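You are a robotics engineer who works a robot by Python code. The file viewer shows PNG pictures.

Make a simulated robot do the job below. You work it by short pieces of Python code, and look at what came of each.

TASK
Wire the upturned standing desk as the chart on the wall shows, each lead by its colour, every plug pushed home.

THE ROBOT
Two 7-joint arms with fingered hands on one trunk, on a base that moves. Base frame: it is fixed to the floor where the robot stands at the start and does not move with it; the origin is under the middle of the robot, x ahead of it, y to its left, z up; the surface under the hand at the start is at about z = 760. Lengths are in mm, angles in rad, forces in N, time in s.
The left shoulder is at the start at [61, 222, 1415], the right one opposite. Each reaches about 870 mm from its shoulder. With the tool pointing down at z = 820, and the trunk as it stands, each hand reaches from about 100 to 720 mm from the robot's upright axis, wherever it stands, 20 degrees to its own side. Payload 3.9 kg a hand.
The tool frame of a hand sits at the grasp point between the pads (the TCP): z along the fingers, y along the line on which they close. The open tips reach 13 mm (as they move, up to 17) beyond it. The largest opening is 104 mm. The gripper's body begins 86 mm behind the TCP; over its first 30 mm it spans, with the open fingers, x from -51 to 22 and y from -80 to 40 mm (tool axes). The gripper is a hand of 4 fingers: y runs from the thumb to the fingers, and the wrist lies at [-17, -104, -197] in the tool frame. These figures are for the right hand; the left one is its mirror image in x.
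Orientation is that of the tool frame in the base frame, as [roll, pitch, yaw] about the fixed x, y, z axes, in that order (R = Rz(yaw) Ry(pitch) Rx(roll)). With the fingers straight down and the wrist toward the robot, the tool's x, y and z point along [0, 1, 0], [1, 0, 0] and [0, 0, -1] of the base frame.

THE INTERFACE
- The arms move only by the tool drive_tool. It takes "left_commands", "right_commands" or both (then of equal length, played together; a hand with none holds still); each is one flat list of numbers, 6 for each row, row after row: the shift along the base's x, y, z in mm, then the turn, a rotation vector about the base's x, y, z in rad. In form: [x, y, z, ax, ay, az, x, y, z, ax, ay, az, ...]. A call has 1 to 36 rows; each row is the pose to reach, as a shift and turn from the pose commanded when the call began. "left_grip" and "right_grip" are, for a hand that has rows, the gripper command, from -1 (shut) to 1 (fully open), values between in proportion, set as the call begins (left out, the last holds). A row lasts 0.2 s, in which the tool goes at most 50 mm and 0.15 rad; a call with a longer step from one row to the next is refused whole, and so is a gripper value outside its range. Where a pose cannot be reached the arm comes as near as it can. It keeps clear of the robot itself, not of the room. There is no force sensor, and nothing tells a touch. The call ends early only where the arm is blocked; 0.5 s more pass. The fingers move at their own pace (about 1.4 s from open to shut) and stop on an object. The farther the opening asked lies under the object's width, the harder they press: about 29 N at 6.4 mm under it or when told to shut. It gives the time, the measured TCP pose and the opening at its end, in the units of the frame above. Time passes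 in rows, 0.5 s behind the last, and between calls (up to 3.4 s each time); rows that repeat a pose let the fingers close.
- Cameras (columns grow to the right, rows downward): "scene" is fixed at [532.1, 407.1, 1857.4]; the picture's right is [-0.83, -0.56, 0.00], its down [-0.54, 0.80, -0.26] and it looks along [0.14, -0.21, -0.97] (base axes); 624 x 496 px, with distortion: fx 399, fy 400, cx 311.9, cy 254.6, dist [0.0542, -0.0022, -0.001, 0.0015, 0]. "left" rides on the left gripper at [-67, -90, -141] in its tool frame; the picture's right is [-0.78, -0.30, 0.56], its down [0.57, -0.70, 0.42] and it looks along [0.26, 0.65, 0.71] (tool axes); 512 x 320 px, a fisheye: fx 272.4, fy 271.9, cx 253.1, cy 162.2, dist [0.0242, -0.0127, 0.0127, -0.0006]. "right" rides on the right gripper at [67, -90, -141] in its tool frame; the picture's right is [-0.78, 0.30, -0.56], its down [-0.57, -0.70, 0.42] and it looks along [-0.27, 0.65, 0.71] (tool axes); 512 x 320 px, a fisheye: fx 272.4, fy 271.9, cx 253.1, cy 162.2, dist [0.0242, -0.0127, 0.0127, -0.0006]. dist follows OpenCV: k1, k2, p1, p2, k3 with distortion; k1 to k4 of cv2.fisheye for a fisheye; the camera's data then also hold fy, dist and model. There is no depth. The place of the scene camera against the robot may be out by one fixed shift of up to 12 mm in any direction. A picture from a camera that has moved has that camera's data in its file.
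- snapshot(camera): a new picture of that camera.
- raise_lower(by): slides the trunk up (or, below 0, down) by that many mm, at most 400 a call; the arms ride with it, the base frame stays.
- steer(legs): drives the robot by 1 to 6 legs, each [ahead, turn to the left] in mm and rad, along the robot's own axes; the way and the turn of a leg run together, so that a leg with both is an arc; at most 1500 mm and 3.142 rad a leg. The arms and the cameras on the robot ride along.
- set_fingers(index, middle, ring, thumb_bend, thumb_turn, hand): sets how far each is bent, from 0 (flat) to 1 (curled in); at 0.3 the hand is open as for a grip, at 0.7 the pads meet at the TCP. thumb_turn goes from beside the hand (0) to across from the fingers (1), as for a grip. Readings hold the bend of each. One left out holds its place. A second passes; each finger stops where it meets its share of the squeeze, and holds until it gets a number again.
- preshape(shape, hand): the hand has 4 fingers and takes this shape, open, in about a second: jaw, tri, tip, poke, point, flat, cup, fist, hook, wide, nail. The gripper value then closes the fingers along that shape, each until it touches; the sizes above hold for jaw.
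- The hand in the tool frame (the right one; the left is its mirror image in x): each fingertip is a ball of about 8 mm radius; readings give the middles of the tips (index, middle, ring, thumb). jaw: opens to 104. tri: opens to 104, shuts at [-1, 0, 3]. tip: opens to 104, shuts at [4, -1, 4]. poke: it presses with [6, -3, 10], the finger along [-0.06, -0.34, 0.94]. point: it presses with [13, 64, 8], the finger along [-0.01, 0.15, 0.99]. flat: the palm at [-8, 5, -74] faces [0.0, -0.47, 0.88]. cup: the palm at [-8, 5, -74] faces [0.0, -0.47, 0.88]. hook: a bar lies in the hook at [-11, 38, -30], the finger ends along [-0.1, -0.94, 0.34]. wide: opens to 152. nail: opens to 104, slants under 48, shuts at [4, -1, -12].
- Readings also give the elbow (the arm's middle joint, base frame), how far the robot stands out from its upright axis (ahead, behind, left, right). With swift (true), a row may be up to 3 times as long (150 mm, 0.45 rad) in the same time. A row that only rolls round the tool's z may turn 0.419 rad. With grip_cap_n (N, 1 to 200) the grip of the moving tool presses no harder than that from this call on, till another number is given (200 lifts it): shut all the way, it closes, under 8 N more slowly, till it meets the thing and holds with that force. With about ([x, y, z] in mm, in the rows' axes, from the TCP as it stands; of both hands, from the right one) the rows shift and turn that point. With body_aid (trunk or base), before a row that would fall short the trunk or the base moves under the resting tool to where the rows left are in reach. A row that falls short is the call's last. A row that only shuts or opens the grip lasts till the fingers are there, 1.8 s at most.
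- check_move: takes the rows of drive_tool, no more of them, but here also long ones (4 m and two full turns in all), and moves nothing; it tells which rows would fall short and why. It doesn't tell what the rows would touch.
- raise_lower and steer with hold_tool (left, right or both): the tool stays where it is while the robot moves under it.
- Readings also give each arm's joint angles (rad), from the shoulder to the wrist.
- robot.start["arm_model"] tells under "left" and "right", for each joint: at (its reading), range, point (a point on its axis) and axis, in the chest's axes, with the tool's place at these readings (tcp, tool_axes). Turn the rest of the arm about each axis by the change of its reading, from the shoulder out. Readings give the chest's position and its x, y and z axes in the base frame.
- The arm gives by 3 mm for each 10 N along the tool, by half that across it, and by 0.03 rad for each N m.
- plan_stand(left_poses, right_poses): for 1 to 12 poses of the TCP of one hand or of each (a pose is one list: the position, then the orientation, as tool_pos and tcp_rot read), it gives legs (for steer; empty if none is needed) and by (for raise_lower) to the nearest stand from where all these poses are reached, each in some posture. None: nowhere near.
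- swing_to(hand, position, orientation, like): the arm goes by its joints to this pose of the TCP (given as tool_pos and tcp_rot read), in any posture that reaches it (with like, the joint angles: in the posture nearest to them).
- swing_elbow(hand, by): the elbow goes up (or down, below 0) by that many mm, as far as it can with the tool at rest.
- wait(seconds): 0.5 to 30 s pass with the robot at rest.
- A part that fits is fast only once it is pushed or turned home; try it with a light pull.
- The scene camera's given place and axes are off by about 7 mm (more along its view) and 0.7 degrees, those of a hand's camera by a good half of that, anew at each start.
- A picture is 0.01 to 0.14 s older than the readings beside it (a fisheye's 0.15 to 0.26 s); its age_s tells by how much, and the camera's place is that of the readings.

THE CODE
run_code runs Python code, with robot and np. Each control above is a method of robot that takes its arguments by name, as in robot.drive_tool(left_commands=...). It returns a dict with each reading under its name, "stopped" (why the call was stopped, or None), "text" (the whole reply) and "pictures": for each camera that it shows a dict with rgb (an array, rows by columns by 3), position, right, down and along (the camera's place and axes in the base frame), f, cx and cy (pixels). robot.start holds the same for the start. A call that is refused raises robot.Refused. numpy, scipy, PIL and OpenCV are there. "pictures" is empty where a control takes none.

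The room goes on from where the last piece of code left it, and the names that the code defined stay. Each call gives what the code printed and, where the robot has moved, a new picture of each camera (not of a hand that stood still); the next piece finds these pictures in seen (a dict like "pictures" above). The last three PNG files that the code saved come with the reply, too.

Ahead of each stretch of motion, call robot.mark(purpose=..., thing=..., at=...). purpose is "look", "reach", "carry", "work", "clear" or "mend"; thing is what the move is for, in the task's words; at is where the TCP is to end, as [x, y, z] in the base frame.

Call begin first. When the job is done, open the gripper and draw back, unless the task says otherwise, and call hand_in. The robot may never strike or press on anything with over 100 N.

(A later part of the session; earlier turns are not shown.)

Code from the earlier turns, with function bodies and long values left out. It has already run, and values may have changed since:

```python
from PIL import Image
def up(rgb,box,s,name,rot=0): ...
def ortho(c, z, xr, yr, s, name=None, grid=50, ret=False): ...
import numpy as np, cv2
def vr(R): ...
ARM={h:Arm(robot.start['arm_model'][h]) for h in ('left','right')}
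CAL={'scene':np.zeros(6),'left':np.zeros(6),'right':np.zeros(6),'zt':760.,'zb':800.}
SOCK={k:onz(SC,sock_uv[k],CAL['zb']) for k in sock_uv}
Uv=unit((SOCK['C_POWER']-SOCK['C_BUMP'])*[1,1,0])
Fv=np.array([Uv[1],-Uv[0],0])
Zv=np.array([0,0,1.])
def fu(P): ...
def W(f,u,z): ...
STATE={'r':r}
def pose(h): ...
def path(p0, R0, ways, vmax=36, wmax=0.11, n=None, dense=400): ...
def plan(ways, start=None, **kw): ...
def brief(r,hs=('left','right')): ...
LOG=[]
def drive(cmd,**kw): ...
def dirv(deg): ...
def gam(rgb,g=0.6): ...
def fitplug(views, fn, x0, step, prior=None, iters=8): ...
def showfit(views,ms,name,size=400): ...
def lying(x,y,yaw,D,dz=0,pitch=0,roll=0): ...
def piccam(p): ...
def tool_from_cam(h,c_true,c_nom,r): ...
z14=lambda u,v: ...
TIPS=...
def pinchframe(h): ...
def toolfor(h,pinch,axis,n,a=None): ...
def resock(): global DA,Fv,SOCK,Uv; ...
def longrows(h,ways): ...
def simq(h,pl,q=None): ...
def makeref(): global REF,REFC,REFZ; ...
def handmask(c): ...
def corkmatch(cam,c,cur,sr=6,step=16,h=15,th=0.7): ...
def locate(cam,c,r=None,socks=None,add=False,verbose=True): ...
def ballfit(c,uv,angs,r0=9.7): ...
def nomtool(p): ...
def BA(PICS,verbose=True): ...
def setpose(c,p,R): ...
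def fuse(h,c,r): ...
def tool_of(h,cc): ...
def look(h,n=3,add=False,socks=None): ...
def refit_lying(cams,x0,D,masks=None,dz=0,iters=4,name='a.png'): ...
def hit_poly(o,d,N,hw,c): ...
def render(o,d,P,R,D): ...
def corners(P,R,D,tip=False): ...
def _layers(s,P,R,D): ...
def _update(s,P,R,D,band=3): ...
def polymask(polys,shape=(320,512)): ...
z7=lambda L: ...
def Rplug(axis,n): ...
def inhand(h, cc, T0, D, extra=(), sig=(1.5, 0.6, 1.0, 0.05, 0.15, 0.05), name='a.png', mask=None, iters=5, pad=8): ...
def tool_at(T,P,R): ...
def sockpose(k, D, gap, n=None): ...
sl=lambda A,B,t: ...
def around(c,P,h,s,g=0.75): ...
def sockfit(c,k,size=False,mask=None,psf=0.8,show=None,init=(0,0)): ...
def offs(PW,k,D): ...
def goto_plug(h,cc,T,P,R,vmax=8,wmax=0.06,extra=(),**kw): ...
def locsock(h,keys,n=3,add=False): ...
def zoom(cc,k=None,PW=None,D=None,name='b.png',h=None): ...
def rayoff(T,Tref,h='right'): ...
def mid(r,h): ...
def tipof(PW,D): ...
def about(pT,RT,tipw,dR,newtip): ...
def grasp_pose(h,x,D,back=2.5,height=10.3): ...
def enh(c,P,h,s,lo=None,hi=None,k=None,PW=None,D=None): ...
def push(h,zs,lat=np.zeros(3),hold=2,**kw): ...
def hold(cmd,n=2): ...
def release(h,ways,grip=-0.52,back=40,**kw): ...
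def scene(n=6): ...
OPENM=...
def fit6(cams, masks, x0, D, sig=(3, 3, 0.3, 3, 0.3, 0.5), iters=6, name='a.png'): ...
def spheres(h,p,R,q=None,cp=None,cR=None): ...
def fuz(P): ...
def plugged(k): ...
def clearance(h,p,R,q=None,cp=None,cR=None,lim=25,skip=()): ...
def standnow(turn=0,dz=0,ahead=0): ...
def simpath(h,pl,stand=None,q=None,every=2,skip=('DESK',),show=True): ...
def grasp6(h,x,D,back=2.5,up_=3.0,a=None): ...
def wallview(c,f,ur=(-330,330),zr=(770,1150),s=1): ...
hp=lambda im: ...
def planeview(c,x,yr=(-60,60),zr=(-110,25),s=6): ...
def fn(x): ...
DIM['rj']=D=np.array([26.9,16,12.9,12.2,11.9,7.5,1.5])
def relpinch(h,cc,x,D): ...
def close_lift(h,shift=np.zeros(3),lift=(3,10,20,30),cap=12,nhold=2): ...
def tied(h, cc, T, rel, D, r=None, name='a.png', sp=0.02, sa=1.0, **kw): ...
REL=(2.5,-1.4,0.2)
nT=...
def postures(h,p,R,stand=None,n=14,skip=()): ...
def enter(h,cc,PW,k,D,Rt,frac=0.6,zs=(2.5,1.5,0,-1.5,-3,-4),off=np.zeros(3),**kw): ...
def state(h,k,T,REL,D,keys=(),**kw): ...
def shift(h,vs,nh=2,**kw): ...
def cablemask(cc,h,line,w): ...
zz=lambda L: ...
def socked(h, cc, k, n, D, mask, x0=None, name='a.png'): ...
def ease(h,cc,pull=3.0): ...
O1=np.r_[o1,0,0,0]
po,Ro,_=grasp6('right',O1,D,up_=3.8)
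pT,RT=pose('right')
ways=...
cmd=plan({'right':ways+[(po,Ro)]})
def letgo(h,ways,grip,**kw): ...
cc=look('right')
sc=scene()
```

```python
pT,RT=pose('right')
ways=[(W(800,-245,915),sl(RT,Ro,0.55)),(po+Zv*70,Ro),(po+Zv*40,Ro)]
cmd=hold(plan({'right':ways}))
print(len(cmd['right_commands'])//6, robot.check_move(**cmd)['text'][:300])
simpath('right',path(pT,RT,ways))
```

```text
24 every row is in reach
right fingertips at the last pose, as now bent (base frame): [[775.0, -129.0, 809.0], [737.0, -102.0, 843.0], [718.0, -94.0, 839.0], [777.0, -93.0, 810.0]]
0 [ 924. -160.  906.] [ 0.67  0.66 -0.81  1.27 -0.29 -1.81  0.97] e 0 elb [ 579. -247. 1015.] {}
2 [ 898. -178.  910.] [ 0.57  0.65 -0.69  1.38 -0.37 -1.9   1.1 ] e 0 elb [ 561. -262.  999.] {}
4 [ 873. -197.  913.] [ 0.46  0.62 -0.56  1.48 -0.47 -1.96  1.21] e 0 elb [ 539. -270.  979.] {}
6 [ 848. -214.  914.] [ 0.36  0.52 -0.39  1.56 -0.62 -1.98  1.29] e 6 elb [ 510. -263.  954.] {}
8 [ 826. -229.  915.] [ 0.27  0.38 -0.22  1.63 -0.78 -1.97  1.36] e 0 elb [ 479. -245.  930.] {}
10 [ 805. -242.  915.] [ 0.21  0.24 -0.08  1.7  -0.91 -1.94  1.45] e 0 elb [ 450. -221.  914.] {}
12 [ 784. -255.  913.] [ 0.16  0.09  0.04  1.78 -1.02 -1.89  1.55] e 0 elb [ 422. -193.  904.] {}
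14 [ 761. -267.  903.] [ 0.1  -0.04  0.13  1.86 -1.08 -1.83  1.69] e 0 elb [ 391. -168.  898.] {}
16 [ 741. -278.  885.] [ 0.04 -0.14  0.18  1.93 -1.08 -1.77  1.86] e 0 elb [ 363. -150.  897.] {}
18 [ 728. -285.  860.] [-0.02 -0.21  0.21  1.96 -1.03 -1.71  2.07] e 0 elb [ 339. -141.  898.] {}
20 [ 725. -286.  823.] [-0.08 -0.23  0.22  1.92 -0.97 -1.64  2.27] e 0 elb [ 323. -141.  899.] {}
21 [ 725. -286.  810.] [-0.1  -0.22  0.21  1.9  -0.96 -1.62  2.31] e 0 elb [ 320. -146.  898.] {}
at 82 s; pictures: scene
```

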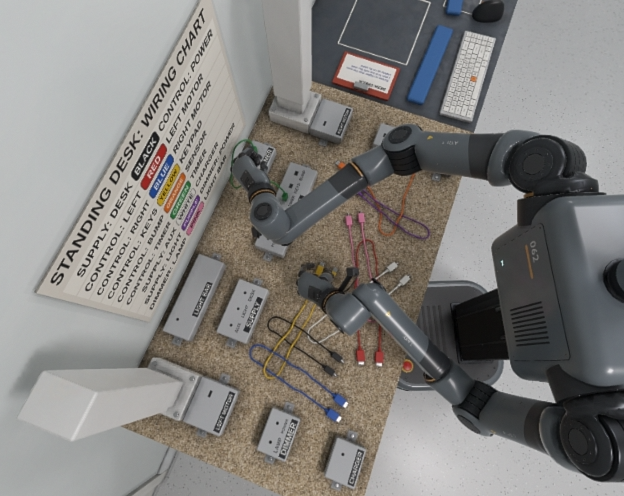

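```python
ways=[(W(800,-245,915),sl(RT,Ro,0.55)),(po+Zv*70,Ro),(po+Zv*30,Ro)]
cmd=hold(plan({'right':ways}))
robot.mark(purpose='reach',thing='orange lead, first plug',at=[float(v) for v in po])
r=drive(cmd,right_grip=-0.56)
cc=look('right',add=True)
sc=scene()
xo=fit6([cc,sc],[OPENM['right'],None],O1,D,sig=(3,3,0.3,1,0.1,0.2))
Image.fromarray(gam(cc['rgb'],0.75)).resize((1024,640),Image.LANCZOS).save('b.png')
```

```text
t 86.8 stopped None chest [188.5, 22.5, 1183.3] base [189.1, 20.1, 0.627]
right [771.6, -112.2, 800.8] [ 725.3 -286.2] [-3.007, -0.596, -0.34] open 22.0 q [-0.148, -0.028, 0.07, 1.885, -0.792, -1.737, 2.44] elbow [361.7, -122.7, 892.6] tips [8.0, 17.6, 4.8] [-0.7, -21.4, 2.9]
right matches 175 med 0.1 d [-0.0008 -0.0003 -0.0019 -0.5111  0.5636 -0.0818]
fit [ 777.66 -113.34   -0.12    0.31    0.09   -0.15] sd [0.13 0.27 0.01 0.51 0.02 0.03] rms [6.2, 14.37]
at 87 s; pictures: scene, right, a.png, b.png
```

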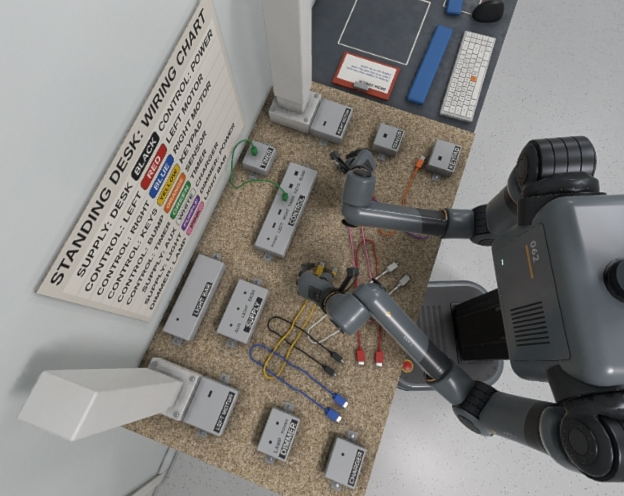

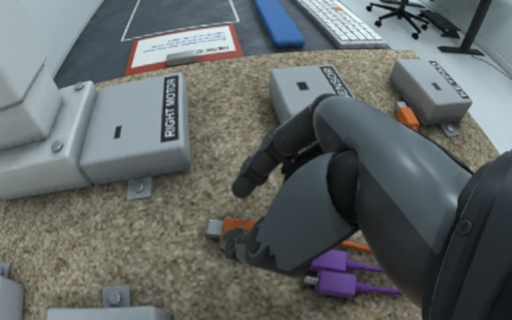

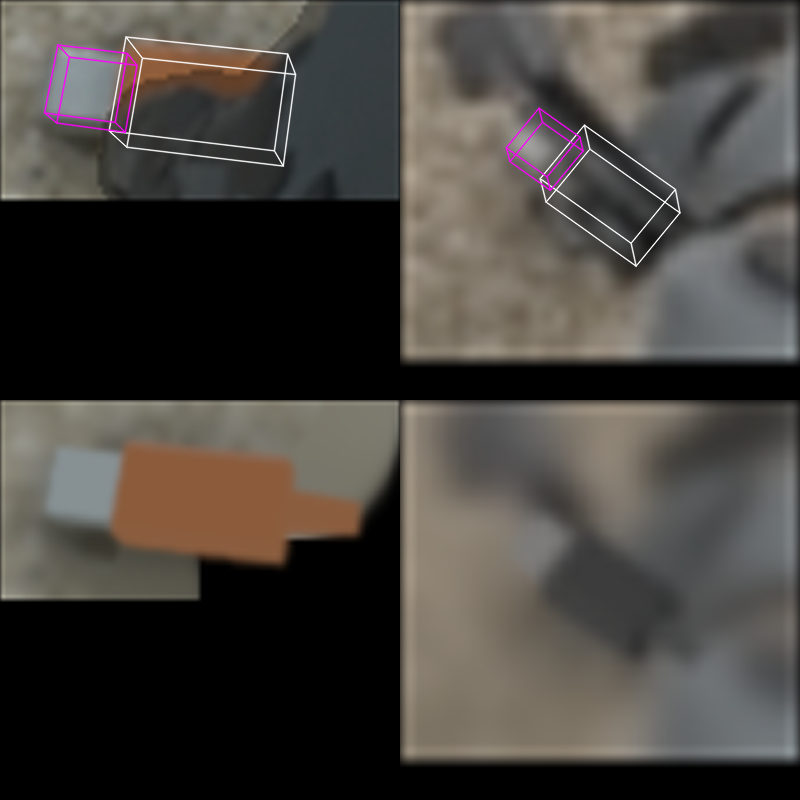

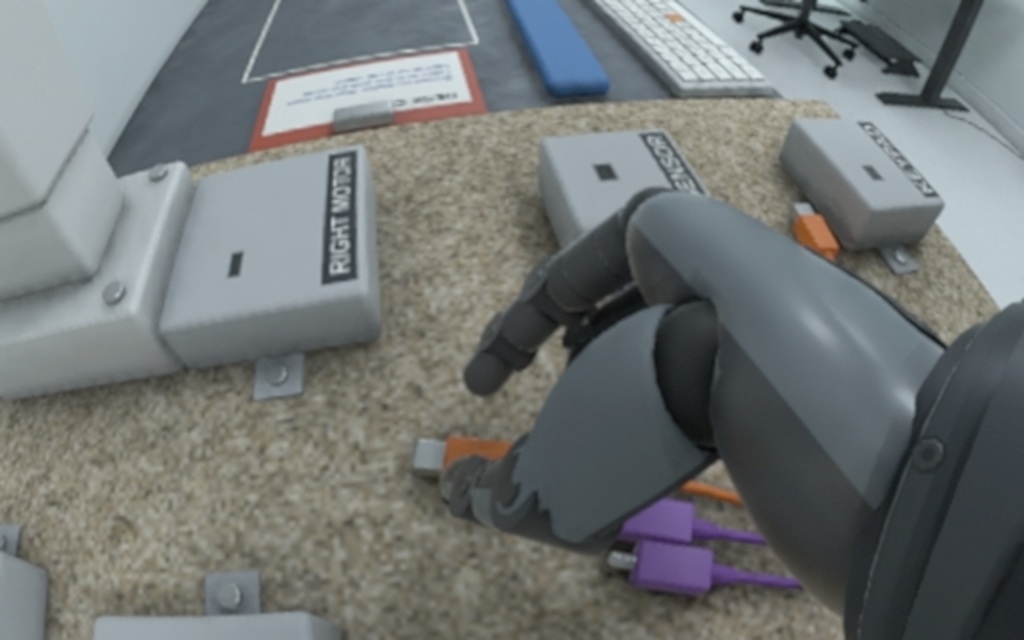

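```python
x3=refit_lying([cc],O1[:3],D,[OPENM['right']])
xo=np.r_[(x3+O1[:3])/2,0,0,0]
p_,R_,T_=grasp6('right',xo,D,up_=3.85)
print(p_,po, vr(R_@Ro.T)); pT,RT=tool_of('right',cc); print(pT,vr(RT@R_.T))
print(TIPS, REL)
```

```text
plug [ 778.01 -113.03   -0.07] [0.06 0.07 0.01]
[ 770.73954869 -112.01425155  769.63660497] [ 770.98849564 -112.17893469  769.58660497] [-0.          0.         -0.00921131]
[ 772.60313002 -111.67136715  799.62553444] [-0.00129943  0.00373203  0.0065921 ]
{'right': (array([ 7.5, 15. ,  3.7]), array([  0.3, -15.7,   3. ])), 'left': (array([-7.5, 15. ,  3.7]), array([ -0.3, -15.7,   3. ]))} (2.5, -1.4, 0.2)
at 87 s; pictures: a.png
```

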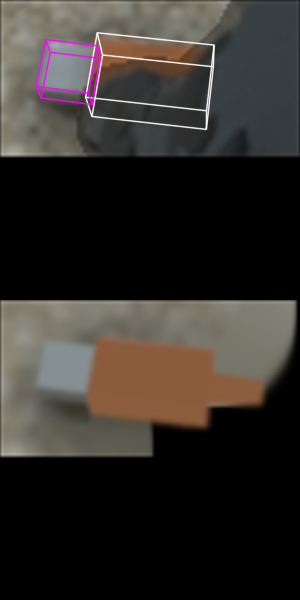

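```python
cmd=hold(plan({'right':[(p_,R_)]},start={'right':(pT,RT)},vmax=12))
r=drive(cmd)
cc=look('right')
x3b=refit_lying([cc],xo[:3],D,[OPENM['right']])
T,sh_,rel_=relpinch('right',cc,np.r_[x3b,0,0,0],D); print(sh_)
Image.fromarray(around(cc,np.r_[x3b[:2],765],60,8)).save('b.png')
```

```text
t 88.3 stopped None chest [188.4, 22.6, 1183.2] base [189.1, 20.1, 0.627]
right [766.8, -112.8, 771.0] [ 720.5 -285.7] [-3.005, -0.602, -0.338] open 22.6 q [-0.183, -0.031, 0.052, 1.829, -0.785, -1.672, 2.513] elbow [351.6, -125.8, 895.5] tips [8.0, 17.6, 4.8] [-0.7, -21.4, 2.9]
right matches 160 med 0.1 d [-0.0032 -0.0004  0.     -1.9105  0.8023 -0.2497]
plug [ 777.88 -113.04   -0.07] [0.04 0.05 0.  ]
pinch rel plug [-3.88  0.46  4.16] height 10.61 ball line [ 0.016 -1.    -0.003]
[-0.03102656 -0.53629449 -0.00180568]
at 88 s; pictures: scene, right, a.png, b.png
```

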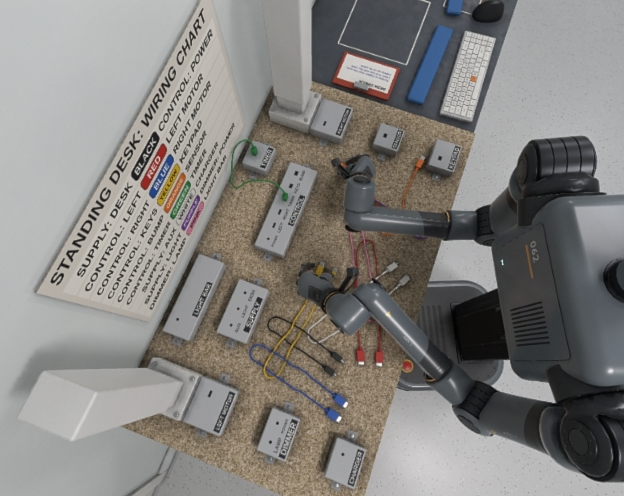

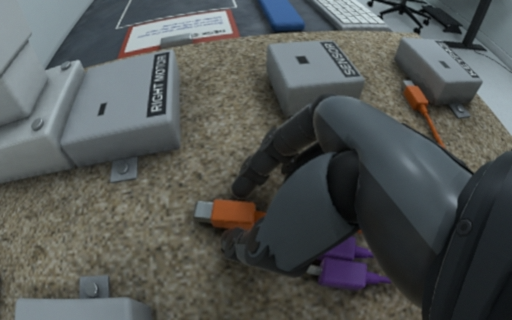

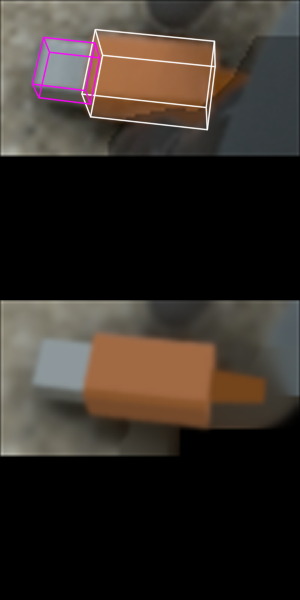

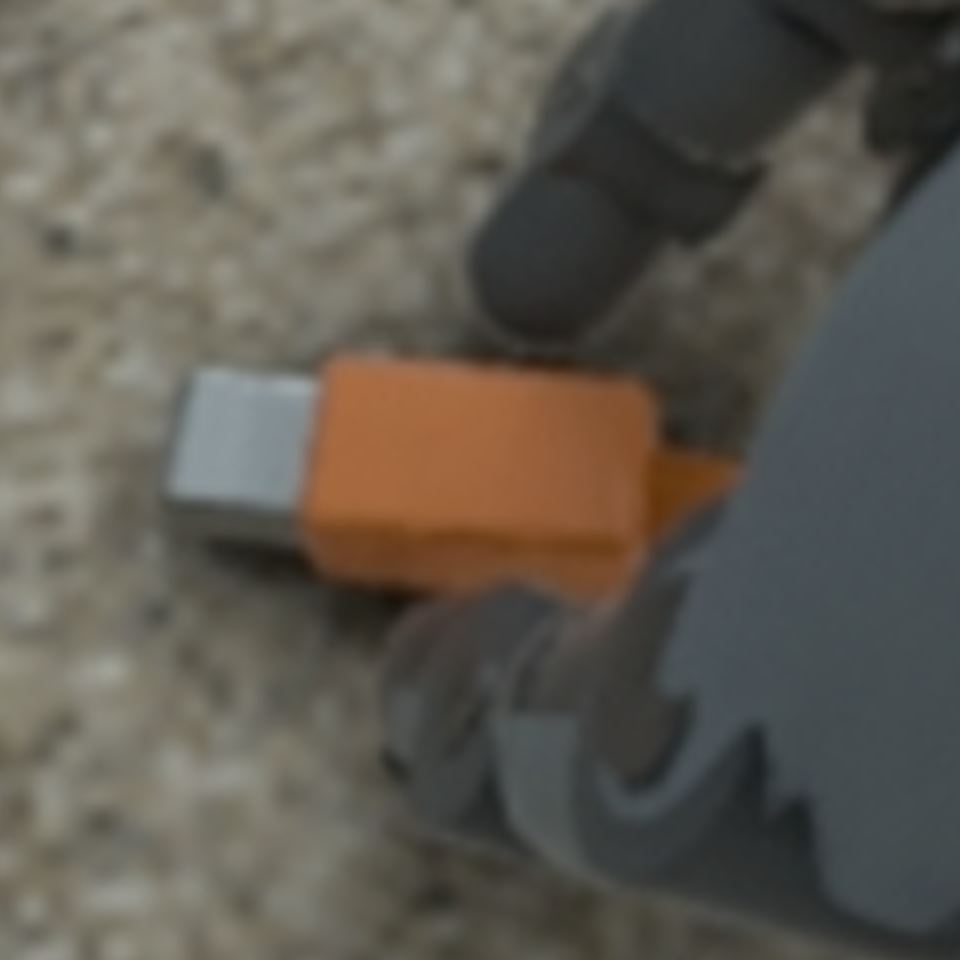

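```python
sh2=sh_+dirv(np.degrees(x3b[2]))*1.2-Zv*0.4
robot.mark(purpose='carry',thing='orange lead, first plug to CONTROL: BUMP',at=[float(v) for v in SOCK['C_BUMP']+Zv*16])
r=close_lift('right',sh2,lift=(3,10,22,36),cap=12)
cc=look('right')
REL=(2.6,0,-3.8)
T,PW=tied('right',cc,T,REL,D,sa=2)
print(np.round(PW[1],3))
Image.fromarray(around(cc,PW[0],60,8)).save('b.png')
```

```text
t 90.2 stopped None chest [188.5, 22.6, 1183.2] base [189.1, 20.1, 0.627]
right [768.4, -111.4, 805.8] [ 722.3 -284.7] [-2.998, -0.601, -0.342] open 14.1 q [-0.157, -0.033, 0.065, 1.908, -0.798, -1.742, 2.436] elbow [358.4, -118.1, 891.2] tips [7.1, 10.7, 3.9] [-0.3, -16.2, 1.9]
right matches 179 med 0.1 d [-0.002   0.0005 -0.002  -0.8815  0.4028  0.567 ]
in hand change [-0.171 -0.937  0.077 -0.048  0.02  -0.011] sd [0.061 0.097 0.155 0.015 0.009 0.005] rms [12.1]
rel [ 2.51 -0.73 -3.71]
[[ 0.996  0.083  0.025]
 [-0.084  0.995  0.044]
 [-0.021 -0.046  0.999]]
at 90 s; pictures: scene, right, a.png, b.png
```

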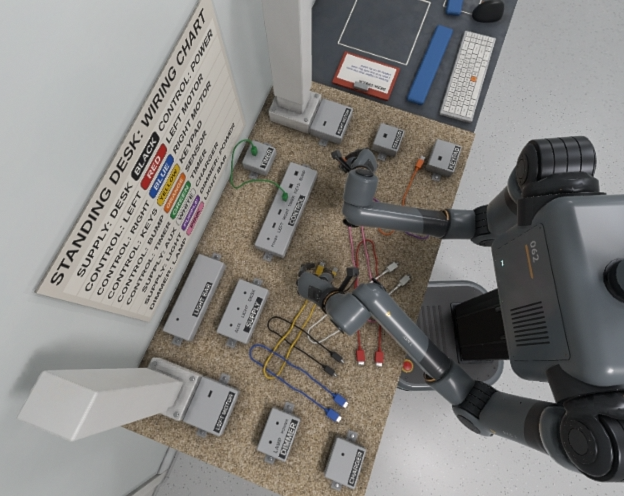

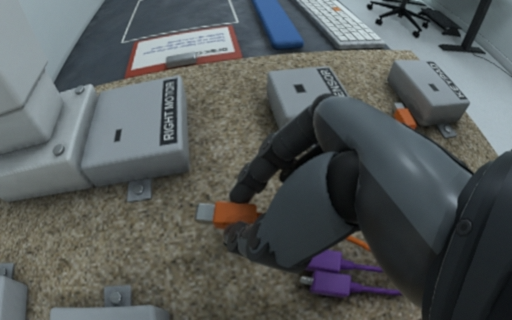

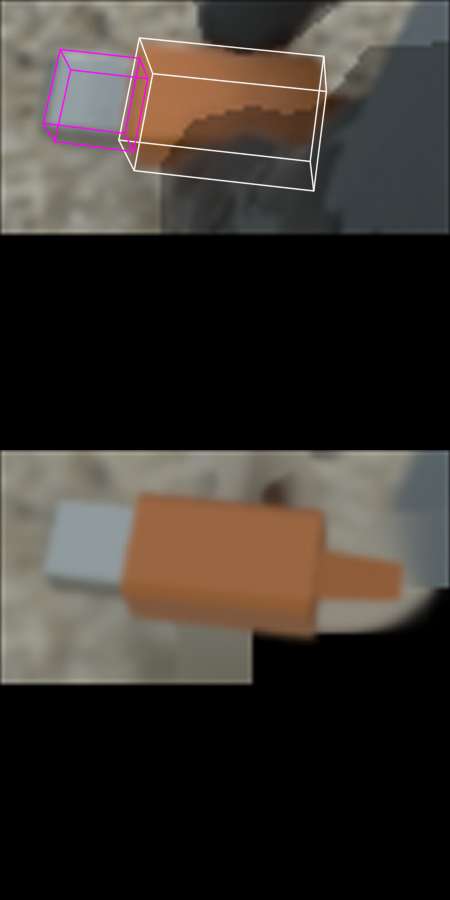

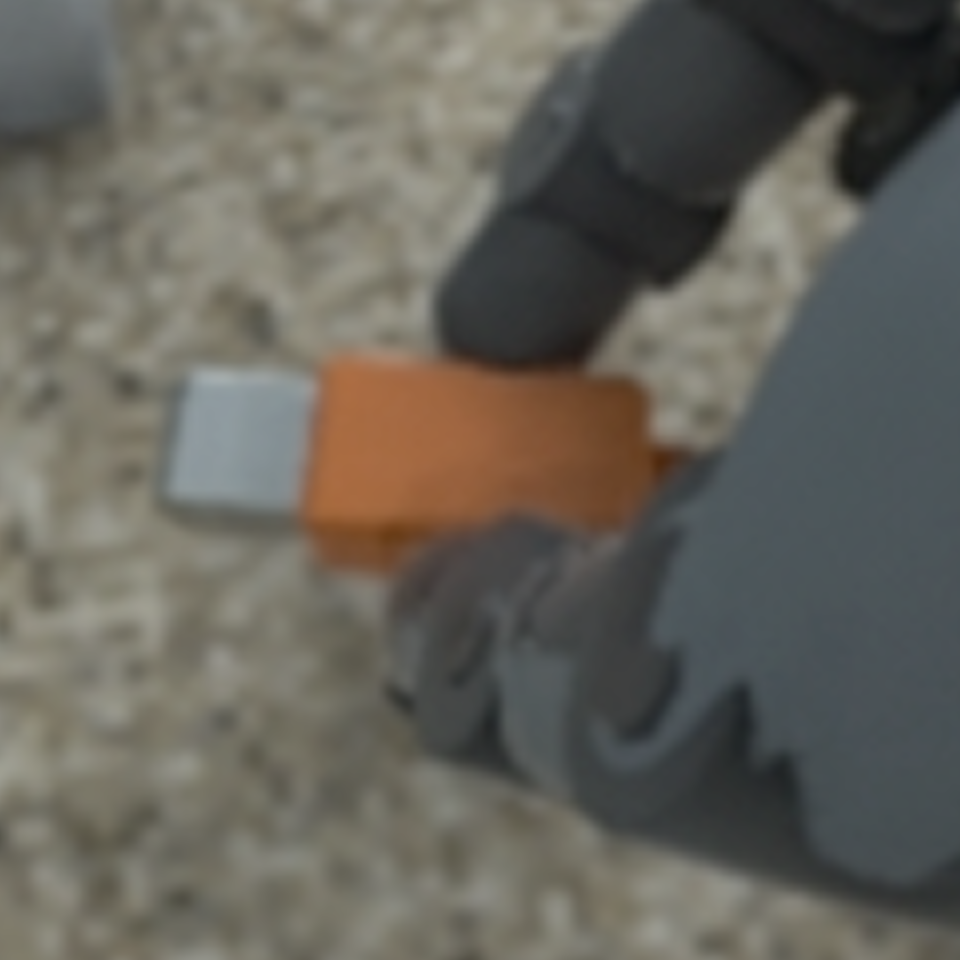

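```python
def Rpl(az,pitch):
    # plug axes: heading az (deg, desk frame), pitched down by pitch (deg)
    hd=np.cos(np.radians(az))*Fv+np.sin(np.radians(az))*Uv;c_,s_=np.cos(np.radians(pitch)),np.sin(np.radians(pitch))
    return Rplug(c_*hd-s_*Zv,s_*hd+c_*Zv)
k='C_BUMP'
Pk,Rk=sockpose(k,D,9)
pT,RT=tool_of('right',cc)
print(np.degrees(np.arctan2(PW[1][:,0]@Uv,PW[1][:,0]@Fv)))
ways=[tool_at(T,W(745,-265,850),Rpl(30,15)),tool_at(T,W(785,-235,868),Rpl(95,45)),tool_at(T,W(835,-208,858),Rpl(160,80)),tool_at(T,Pk+Zv*8,Rk),tool_at(T,Pk,Rk)]
cmd=hold(plan({'right':ways},start={'right':(pT,RT)},wmax=0.125))
print(len(cmd['right_commands'])//6, robot.check_move(**cmd)['text'][:400])
simpath('right',path(pT,RT,ways))
```

```text
-18.096794141233165
34 right hand would fall short: row 29, 30, 31, 32, 33, 34 (row 29: the arm would meet the robot's body; short by 2.0 mm and 1.728 rad; another posture of the arm reaches the last pose; with body_aid the robot looks for a place from which the rows are in reach)
right fingertips at the last pose, as now bent (base frame): [[866.0, 4.0, 832.0], [831.0, -21.0, 880.0], [837.0, -27.0, 899.0], [871.0, -23.
0 [ 725. -284.  808.] [-0.15 -0.08  0.1   1.92 -0.83 -1.69  2.35] e 0 elb [ 318. -187.  894.] {}
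2 [ 727. -281.  823.] [-0.18 -0.06  0.1   2.02 -0.76 -1.66  2.13] e 0 elb [ 311. -196.  894.] {}
4 [ 731. -277.  837.] [-0.2  -0.02  0.11  2.1  -0.66 -1.64  1.9 ] e 0 elb [ 311. -209.  894.] {}
6 [ 736. -273.  849.] [-0.2   0.03  0.13  2.16 -0.52 -1.64  1.69] e 0 elb [ 316. -223.  894.] {}
8 [ 741. -269.  856.] [-0.19  0.09  0.16  2.19 -0.38 -1.65  1.49] e 0 elb [ 324. -239.  896.] {}
10 [ 747. -264.  862.] [-0.19  0.16  0.14  2.2  -0.33 -1.64  1.33] e 0 elb [ 332. -257.  898.] {}
12 [ 755. -258.  866.] [-0.18  0.23  0.12  2.19 -0.26 -1.63  1.17] e 0 elb [ 343. -274.  902.] {}
14 [ 763. -253.  871.] [-0.16  0.31  0.1   2.18 -0.19 -1.62  1.01] e 0 elb [ 356. -291.  908.] {}
16 [ 772. -247.  874.] [-0.14  0.38  0.09  2.17 -0.11 -1.6   0.86] e 0 elb [ 369. -306.  915.] {}
18 [ 781. -241.  875.] [-0.12  0.46  0.06  2.15 -0.03 -1.58  0.71] e 0 elb [ 383. -322.  923.] {}
20 [ 789. -236.  876.] [-0.12  0.53  0.03  2.15  0.03 -1.53  0.58] e 0 elb [ 390. -338.  933.] {}
22 [ 797. -229.  875.] [-0.17  0.58 -0.01  2.16  0.02 -1.38  0.47] e 0 elb [ 381. -355.  941.] {}
24 [ 806. -223.  874.] [-0.22  0.64 -0.04  2.17  0.03 -1.22  0.36] e 0 elb [ 374. -372.  951.] {}
26 [ 814. -216.  873.] [-0.26  0.7  -0.06  2.16  0.04 -1.06  0.25] e 0 elb [ 369. -388.  964.] {}
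28 [ 822. -211.  871.] [-0.3   0.78 -0.07  2.15  0.06 -0.89  0.13] e 0 elb [ 366. -406.  979.] {}
30 [ 829. -207.  868.] [-0.34  0.87 -0.09  2.12  0.1  -0.71  0.01] e 0 elb [ 367. -424.  999.] {}
32 [ 836. -206.  864.] [-0.39  0.96 -0.1   2.08  0.15 -0.49 -0.11] e 0 elb [ 369. -441. 1023.] {}
34 [ 843. -206.  855.] [-0.41  1.05 -0.13  1.98  0.19 -0.19 -0.21] e 0 elb [ 374. -453. 1044.] {}
36 [ 844. -206.  837.] [-0.4   1.07 -0.18  1.9   0.18 -0.04 -0.27] e 0 elb [ 378. -453. 1046.] {}
at 92 s; pictures: scene
```

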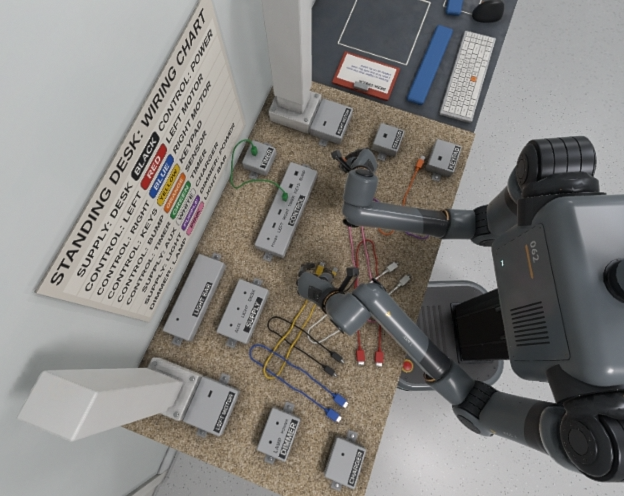

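```python
pe,Re=tool_at(T,*sockpose(k,D,-12))
print('stand now');postures('right',pe,Re)
print(ARM['right'].__dict__.keys())
print([ (j['range']) for j in robot.start['arm_model']['right']['joints']] if 'joints' in robot.start['arm_model']['right'] else robot.start['arm_model']['right'])
for r_ in LOG:
    if 'right_tool_pos' in r_ and abs(fuz(np.array(r_['right_tool_pos']))[0]-845)<10: print(r_['time'],r_['right_joint angles'],r_['robot x, y, heading'],r_['chest position'])
```

```text
stand now
[-0.32, 0.46, 0.2, 1.98, 1.05, -0.62, -1.58] [329.0, -348.0, 933.0] {'CONTROL': ('idx1', 7), 'P_C_TIMER': ('idx3', 34), 'Q_C_TIMER': ('idx3', 38)}
[-0.36, 0.62, 0.11, 1.98, 1.05, -0.48, -1.45] [336.0, -385.0, 958.0] {'CONTROL': ('idx1', 7), 'P_C_TIMER': ('idx3', 34), 'Q_C_TIMER': ('idx3', 38)}
[-0.37, 0.68, 0.08, 1.98, 1.04, -0.42, -1.4] [341.0, -397.0, 969.0] {'CONTROL': ('idx1', 7), 'P_C_TIMER': ('idx3', 34), 'Q_C_TIMER': ('idx3', 38)}
[-0.39, 0.96, -0.13, 1.94, 0.72, -0.14, -0.88] [368.0, -440.0, 1021.0] {'CONTROL': ('idx1', 7), 'P_C_TIMER': ('idx3', 34), 'Q_C_TIMER': ('idx3', 38)}
[-0.38, 1.0, -0.17, 1.91, 0.51, -0.08, -0.65] [373.0, -444.0, 1029.0] {'CONTROL': ('idx1', 7), 'P_C_TIMER': ('idx3', 34), 'Q_C_TIMER': ('idx3', 38)}
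[-0.3, 0.52, 0.25, 1.62, -1.53, 0.57, 0.96] [340.0, -360.0, 940.0] {'CONTROL': ('idx1', 7), 'SENSORBOX': ('j6', 36), 'P_C_TIMER': ('idx3', 34), 'Q_C_TIMER': ('idx3', 38)}
[-0.36, 0.88, -0.07, 1.65, -0.93, 0.23, 0.69] [366.0, -428.0, 1004.0] {'CONTROL': ('idx1', 7), 'SENSORBOX': ('j6', 37), 'P_C_TIMER': ('idx3', 34), 'Q_C_TIMER': ('idx3', 38)}
[-0.36, 0.99, -0.19, 1.73, -0.43, 0.1, 0.28] [376.0, -441.0, 1025.0] {'CONTROL': ('idx1', 7), 'P_C_TIMER': ('idx3', 34), 'Q_C_TIMER': ('idx3', 38)}
[-0.37, 1.01, -0.21, 1.78, -0.17, 0.05, 0.04] [378.0, -444.0, 1030.0] {'CONTROL': ('idx1', 7), 'P_C_TIMER': ('idx3', 34), 'Q_C_TIMER': ('idx3', 38)}
[-0.06, 1.56, -0.59, 1.99, 2.16, 0.3, -1.79] [467.0, -460.0, 1164.0] {'CONTROL': ('idx1', 7), 'P_C_TIMER': ('idx3', 34), 'Q_C_TIMER': ('idx3', 38)}
[0.0, 1.59, -0.68, 2.0, 2.13, 0.33, -1.74] [473.0, -458.0, 1171.0] {'CONTROL': ('idx1', 7), 'P_C_TIMER': ('idx3', 34), 'Q_C_TIMER': ('idx3', 38)}
[0.4, 1.67, -1.16, 2.02, 2.07, 0.46, -1.6] [498.0, -444.0, 1197.0] {'CONTROL': ('idx1', 7), 'P_C_TIMER': ('idx3', 34), 'Q_C_TIMER': ('idx3', 38)}
[0.8, 1.68, -1.63, 2.03, 2.04, 0.55, -1.52] [516.0, -431.0, 1215.0] {'CONTROL': ('idx1', 7), 'P_C_TIMER': ('idx3', 34), 'Q_C_TIMER': ('idx3', 38)}
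dict_keys(['q0', 'rng', 'pt', 'ax', 'p', 'R'])
{'at': [0.05027, 0.24155, -0.51191, 1.8792, -0.11659, -1.25419, 0.60196], 'range': [[-1.15192, 2.96706], [-0.40143, 2.56563], [-2.56563, 2.56563], [0.03491, 2.51327], [-2.86234, 2.86234], [-2.00713, 2.00713], [-3.00197, 3.00197]], 'point': [[69.9, -153.6, 0.1], [70.9, -223.1, 0.1], [75.3, -243.8, -84.0], [111.3, -277.6, -282.6], [209.3, -221.3, -286.5], [425.6, -147.4, -213.9], [458.7, -147.4, -257.9]], 'axis': [[0.0, -0.9554, 0.2955], [-0.9987, -0.0149, -0.0481], [0.0503, -0.2388, -0.9698], [0.4917, -0.8392, 0.2321], [0.8131, 0.5379, 0.2226], [0.4521, -0.8243, 0.3407], [0.6017, -0.0001, -0.7987]], 'slides': [False, False, False, False, False, False, False], 'tcp': [530.0, -130.6, -410.5], 'tool_axes': [[0.0002, 1.0, 0.0], [1.0, -0.0002, -0.0001], [-0.0001, 0.0, -1.0]]}
24.9 [0.272, 0.562, -0.564, 1.763, 0.723, -0.457, -1.108] [188.2, 25.7, 0.231] [187.1, 22.3, 1181.3]
26.2 [0.257, 0.457, -0.525, 1.744, 0.536, -0.578, -1.065] [188.2, 25.7, 0.231] [187.1, 22.6, 1181.5]
28.0 [0.234, 0.442, -0.524, 1.724, 0.539, -0.503, -1.075] [188.2, 25.7, 0.231] [187.3, 22.0, 1181.8]
30.0 [0.234, 0.442, -0.524, 1.724, 0.539, -0.503, -1.073] [188.2, 25.7, 0.231] [187.3, 22.5, 1181.3]
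31.4 [0.202, 0.401, -0.496, 1.717, 0.511, -0.468, -1.044] [188.2, 25.7, 0.231] [186.9, 22.1, 1181.3]
32.5 [0.202, 0.401, -0.499, 1.71, 0.513, -0.459, -1.047] [188.2, 25.7, 0.231] [187.1, 21.4, 1182.2]
34.2 [0.199, 0.401, -0.506, 1.693, 0.517, -0.433, -1.056] [188.2, 25.7, 0.231] [185.3, 21.1, 1182.5]
35.3 [0.199, 0.4, -0.506, 1.689, 0.517, -0.428, -1.058] [188.2, 25.7, 0.231] [184.8, 20.9, 1182.5]
36.9 [0.202, 0.405, -0.504, 1.703, 0.511, -0.454, -1.045] [188.2, 25.7, 0.231] [188.0, 22.2, 1182.4]
37.6 [0.204, 0.405, -0.504, 1.703, 0.511, -0.459, -1.042] [188.2, 25.7, 0.231] [188.1, 22.2, 1182.4]
at 92 s; pictures: none, as the robot has not moved
```

```python
def tryways(h,ways,start,**kw):
    cmd=hold(plan({h:ways},start={h:start},**kw),1);n=len(cmd[h+'_commands'])//6
    if n>36: return n,'too long'
    return n,robot.check_move(**cmd)['text'].split('\n')[0][:230]
for nm,mids in dict(a=[(30,15),(95,45),(160,80)],b=[(20,35),(80,75),(150,88)],c=[(45,5),(120,25),(172,65)],d=[(40,10),(110,35),(180,70)],e=[(10,45),(60,85),(140,95)],f=[(30,25),(95,60),(150,95)]).items():
    ways=[tool_at(T,W(745,-265,850),Rpl(*mids[0])),tool_at(T,W(785,-235,868),Rpl(*mids[1])),tool_at(T,W(835,-208,858),Rpl(*mids[2])),tool_at(T,Pk+Zv*8,Rk),tool_at(T,Pk,Rk),(pe,Re)]
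    print(nm,tryways('right',ways,(pT,RT),wmax=0.135))
```

```text
a (32, "right hand would fall short: row 28, 29, 30, 31, 32 (row 28: the arm would meet the robot's body; short by 2.0 mm and 1.606 rad; another posture of the arm reaches the last pose; with body_aid the robot looks for a place from whic")
b (33, "right hand would fall short: row 29, 30, 31, 32, 33 (row 29: the arm would meet the robot's body; short by 1.0 mm and 1.588 rad; another posture of the arm reaches the last pose; with body_aid the robot looks for a place from whic")
c (34, "right hand would fall short: row 27, 28, 29, 30, 31, 32, 33, 34 (row 27: the arm would meet the robot's body; short by 2.0 mm and 1.902 rad; another posture of the arm reaches the last pose; with body_aid the robot looks for a pla")
d (34, "right hand would fall short: row 27, 28, 29, 30, 31, 32, 33, 34 (row 27: the arm would meet the robot's body; short by 2.0 mm and 1.815 rad; another posture of the arm reaches the last pose; with body_aid the robot looks for a pla")
e (34, "right hand would fall short: row 30, 31, 32, 33, 34 (row 30: the arm would meet the robot's body; short by 1.0 mm and 1.588 rad; another posture of the arm reaches the last pose; with body_aid the robot looks for a place from whic")
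f (32, "right hand would fall short: row 28, 29, 30, 31, 32 (row 28: the arm would meet the robot's body; short by 1.0 mm and 1.606 rad; another posture of the arm reaches the last pose; with body_aid the robot looks for a place from whic")
at 92 s; pictures: scene
```

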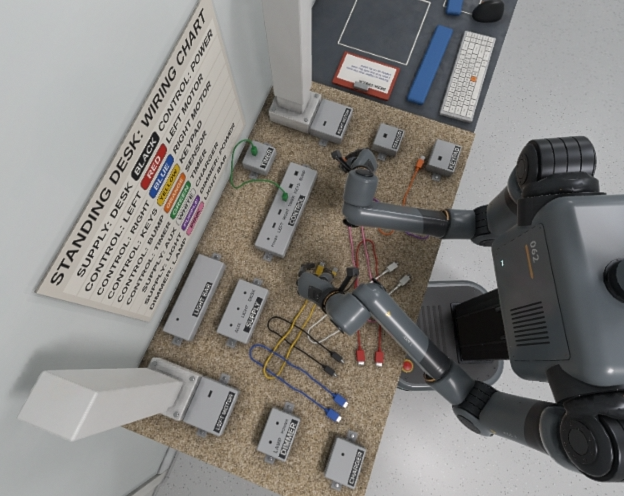

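```python
sc=scene()
ortho(sc,CAL['zt']+7,(480,860),(-380,60),2.5,'a.png')
O2=refit_lying([sc],[598,-249,np.radians(-88)],D,name='b.png');print(fu(np.r_[O2[:2],0]),np.degrees(O2[2]-0.231))
ps,Rs=tool_at(T,*sockpose('SENSOR',D,-12))
pg,Rg,_=grasp6('right',np.r_[O2+[20,20,0.2],0,0,0],D,up_=3.85)
for turn in (-0.4,-0.65):
    st=standnow(turn)
    for nm,(p1,R1) in dict(bump=(pe,Re),sensor=(ps,Rs),o2=(pg,Rg)).items():
        print(turn,nm);postures('right',p1,R1,st,n=7,skip=('DESK',))
```

```text
plug [ 595.52 -247.39   -1.45] [0.2  0.32 0.02]
[ 522.9 -377.4] -96.02983434230214
-0.4 bump
[0.22, 0.7, -0.51, 1.74, 0.93, -0.38, -1.24] [347.0, -417.0, 966.0] {'CONTROL': ('idx1', 7), 'P_C_TIMER': ('idx3', 34), 'Q_C_TIMER': ('idx3', 38)}
[0.38, 0.93, -0.86, 1.68, 0.44, -0.1, -0.52] [374.0, -455.0, 1016.0] {'CONTROL': ('idx1', 7), 'P_C_TIMER': ('idx3', 34), 'Q_C_TIMER': ('idx3', 38)}
[0.39, 0.94, -0.88, 1.66, 0.34, -0.08, -0.4] [376.0, -456.0, 1019.0] {'CONTROL': ('idx1', 7), 'P_C_TIMER': ('idx3', 34), 'Q_C_TIMER': ('idx3', 38)}
[0.26, 0.72, -0.5, 1.39, -1.31, 0.35, 0.98] [358.0, -419.0, 972.0] {'CONTROL': ('idx1', 7), 'SENSORBOX': ('j6', 36), 'P_C_TIMER': ('idx3', 34), 'Q_C_TIMER': ('idx3', 38)}
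[0.28, 0.75, -0.54, 1.39, -1.25, 0.32, 0.96] [361.0, -424.0, 977.0] {'CONTROL': ('idx1', 7), 'SENSORBOX': ('j6', 36), 'P_C_TIMER': ('idx3', 34), 'Q_C_TIMER': ('idx3', 38)}
[0.35, 0.86, -0.74, 1.43, -0.9, 0.18, 0.75] [373.0, -444.0, 1002.0] {'CONTROL': ('idx1', 7), 'SENSORBOX': ('j6', 36), 'P_C_TIMER': ('idx3', 34), 'Q_C_TIMER': ('idx3', 38)}
[0.92, 1.16, -1.36, 1.72, 2.52, 0.16, -2.15] [446.0, -470.0, 1133.0] {'CONTROL': ('idx1', 7), 'P_C_TIMER': ('idx3', 34), 'Q_C_TIMER': ('idx3', 38)}
-0.4 sensor
[-0.44, 0.43, 0.41, 2.04, 1.57, -1.06, -2.11] [154.0, -370.0, 941.0] {'SENSORBOX': ('idx1', 7), 'KEYPADBOX': ('cam', 34)}
[0.96, 1.75, -1.9, 1.73, -2.28, -0.74, 2.62] [321.0, -526.0, 1234.0] {'SENSORBOX': ('idx1', 7), 'KEYPADBOX': ('cam', 34)}
[-0.42, 0.49, 0.34, 1.65, -1.32, 1.01, 0.62] [159.0, -385.0, 947.0] {'SENSORBOX': ('idx1', 7), 'KEYPADBOX': ('cam', 34)}
[-0.53, 0.84, 0.08, 1.69, -0.86, 0.71, 0.43] [149.0, -455.0, 1013.0] {'SENSORBOX': ('idx1', 7), 'KEYPADBOX': ('cam', 34)}
[-0.54, 1.48, -0.36, 1.93, 0.52, 0.46, -0.56] [209.0, -530.0, 1153.0] {'SENSORBOX': ('idx1', 7), 'KEYPADBOX': ('cam', 34)}
[-0.33, 1.69, -0.65, 2.01, 0.93, 0.55, -0.85] [251.0, -535.0, 1197.0] {'SENSORBOX': ('idx1', 7), 'KEYPADBOX': ('cam', 34)}
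[0.13, 1.78, -1.17, 2.05, 1.08, 0.63, -0.95] [279.0, -532.0, 1219.0] {'SENSORBOX': ('idx1', 7), 'KEYPADBOX': ('cam', 34)}
-0.4 o2
[0.82, 1.11, -1.39, 1.95, 1.44, -1.83, -1.72] [438.0, -467.0, 1105.0] {'SENSORBOX': ('th2', 20), 'KEYPADBOX': ('idx2', 5)}
[1.03, 1.12, -1.64, 1.96, 1.55, -1.69, -1.71] [463.0, -458.0, 1141.0] {'SENSORBOX': ('th2', 20), 'KEYPADBOX': ('idx2', 5)}
[0.71, 1.05, -1.17, 1.57, -1.88, 1.91, 1.03] [430.0, -461.0, 1079.0] {'SENSORBOX': ('th2', 20), 'KEYPADBOX': ('idx2', 5)}
[1.11, 1.08, -1.72, 1.56, -1.58, 1.64, 1.07] [477.0, -447.0, 1147.0] {'SENSORBOX': ('th2', 20), 'KEYPADBOX': ('idx2', 5)}
-0.65 bump
[0.55, 0.53, -0.79, 1.52, 1.05, -0.37, -1.33] [345.0, -407.0, 976.0] {'CONTROL': ('idx1', 7), 'P_C_TIMER': ('idx3', 34), 'Q_C_TIMER': ('idx3', 38)}
[0.63, 0.62, -0.94, 1.52, 1.01, -0.26, -1.16] [355.0, -426.0, 998.0] {'CONTROL': ('idx1', 7), 'P_C_TIMER': ('idx3', 34), 'Q_C_TIMER': ('idx3', 38)}
[0.68, 0.66, -1.04, 1.52, 0.94, -0.19, -1.02] [361.0, -434.0, 1011.0] {'CONTROL': ('idx1', 7), 'P_C_TIMER': ('idx3', 34), 'Q_C_TIMER': ('idx3', 38)}
[0.55, 0.48, -0.71, 1.15, -1.28, 0.4, 0.89] [351.0, -395.0, 972.0] {'CONTROL': ('idx1', 7), 'SENSORBOX': ('j6', 35), 'P_C_TIMER': ('idx3', 34), 'Q_C_TIMER': ('idx3', 38)}
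[0.69, 0.63, -1.07, 1.22, -0.68, 0.2, 0.58] [367.0, -428.0, 1009.0] {'CONTROL': ('idx1', 7), 'SENSORBOX': ('j6', 39), 'P_C_TIMER': ('idx3', 34), 'Q_C_TIMER': ('idx3', 38)}
[0.72, 0.66, -1.15, 1.26, -0.47, 0.15, 0.43] [370.0, -433.0, 1017.0] {'CONTROL': ('idx1', 7), 'P_C_TIMER': ('idx3', 34), 'Q_C_TIMER': ('idx3', 38)}
[0.77, 0.7, -1.25, 1.39, 0.17, 0.03, -0.14] [374.0, -441.0, 1030.0] {'CONTROL': ('idx1', 7), 'P_C_TIMER': ('idx3', 34), 'Q_C_TIMER': ('idx3', 38)}
-0.65 sensor
[1.53, -0.11, 2.38, 1.67, -0.49, -1.92, 2.91] [506.0, -241.0, 1143.0] {'SENSORBOX': ('idx1', 7), 'KEYPADBOX': ('cam', 34)}
[-0.13, 0.56, 0.05, 1.55, -1.38, 0.98, 0.67] [152.0, -402.0, 937.0] {'SENSORBOX': ('idx1', 7), 'KEYPADBOX': ('cam', 34)}
[-0.13, 0.81, -0.19, 1.57, -1.06, 0.76, 0.58] [143.0, -453.0, 979.0] {'SENSORBOX': ('idx1', 7), 'KEYPADBOX': ('cam', 34)}
[-0.13, 0.85, -0.23, 1.58, -1.0, 0.73, 0.55] [143.0, -461.0, 987.0] {'SENSORBOX': ('idx1', 7), 'KEYPADBOX': ('cam', 34)}
[0.01, 1.22, -0.67, 1.7, -0.27, 0.46, 0.09] [160.0, -518.0, 1067.0] {'SENSORBOX': ('idx1', 7), 'KEYPADBOX': ('cam', 34)}
[0.25, 1.41, -1.03, 1.84, 0.36, 0.4, -0.39] [187.0, -539.0, 1121.0] {'SENSORBOX': ('idx1', 7), 'KEYPADBOX': ('cam', 34)}
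-0.65 o2
[1.01, 0.73, -1.42, 1.34, -1.84, 1.9, 0.95] [414.0, -442.0, 1084.0] {'SENSORBOX': ('th2', 20), 'KEYPADBOX': ('idx2', 5)}
[1.01, 0.73, -1.42, 1.34, -1.85, 1.9, 0.95] [414.0, -442.0, 1084.0] {'SENSORBOX': ('th2', 20), 'KEYPADBOX': ('idx2', 5)}
at 92 s; pictures: a.png, b.png
```

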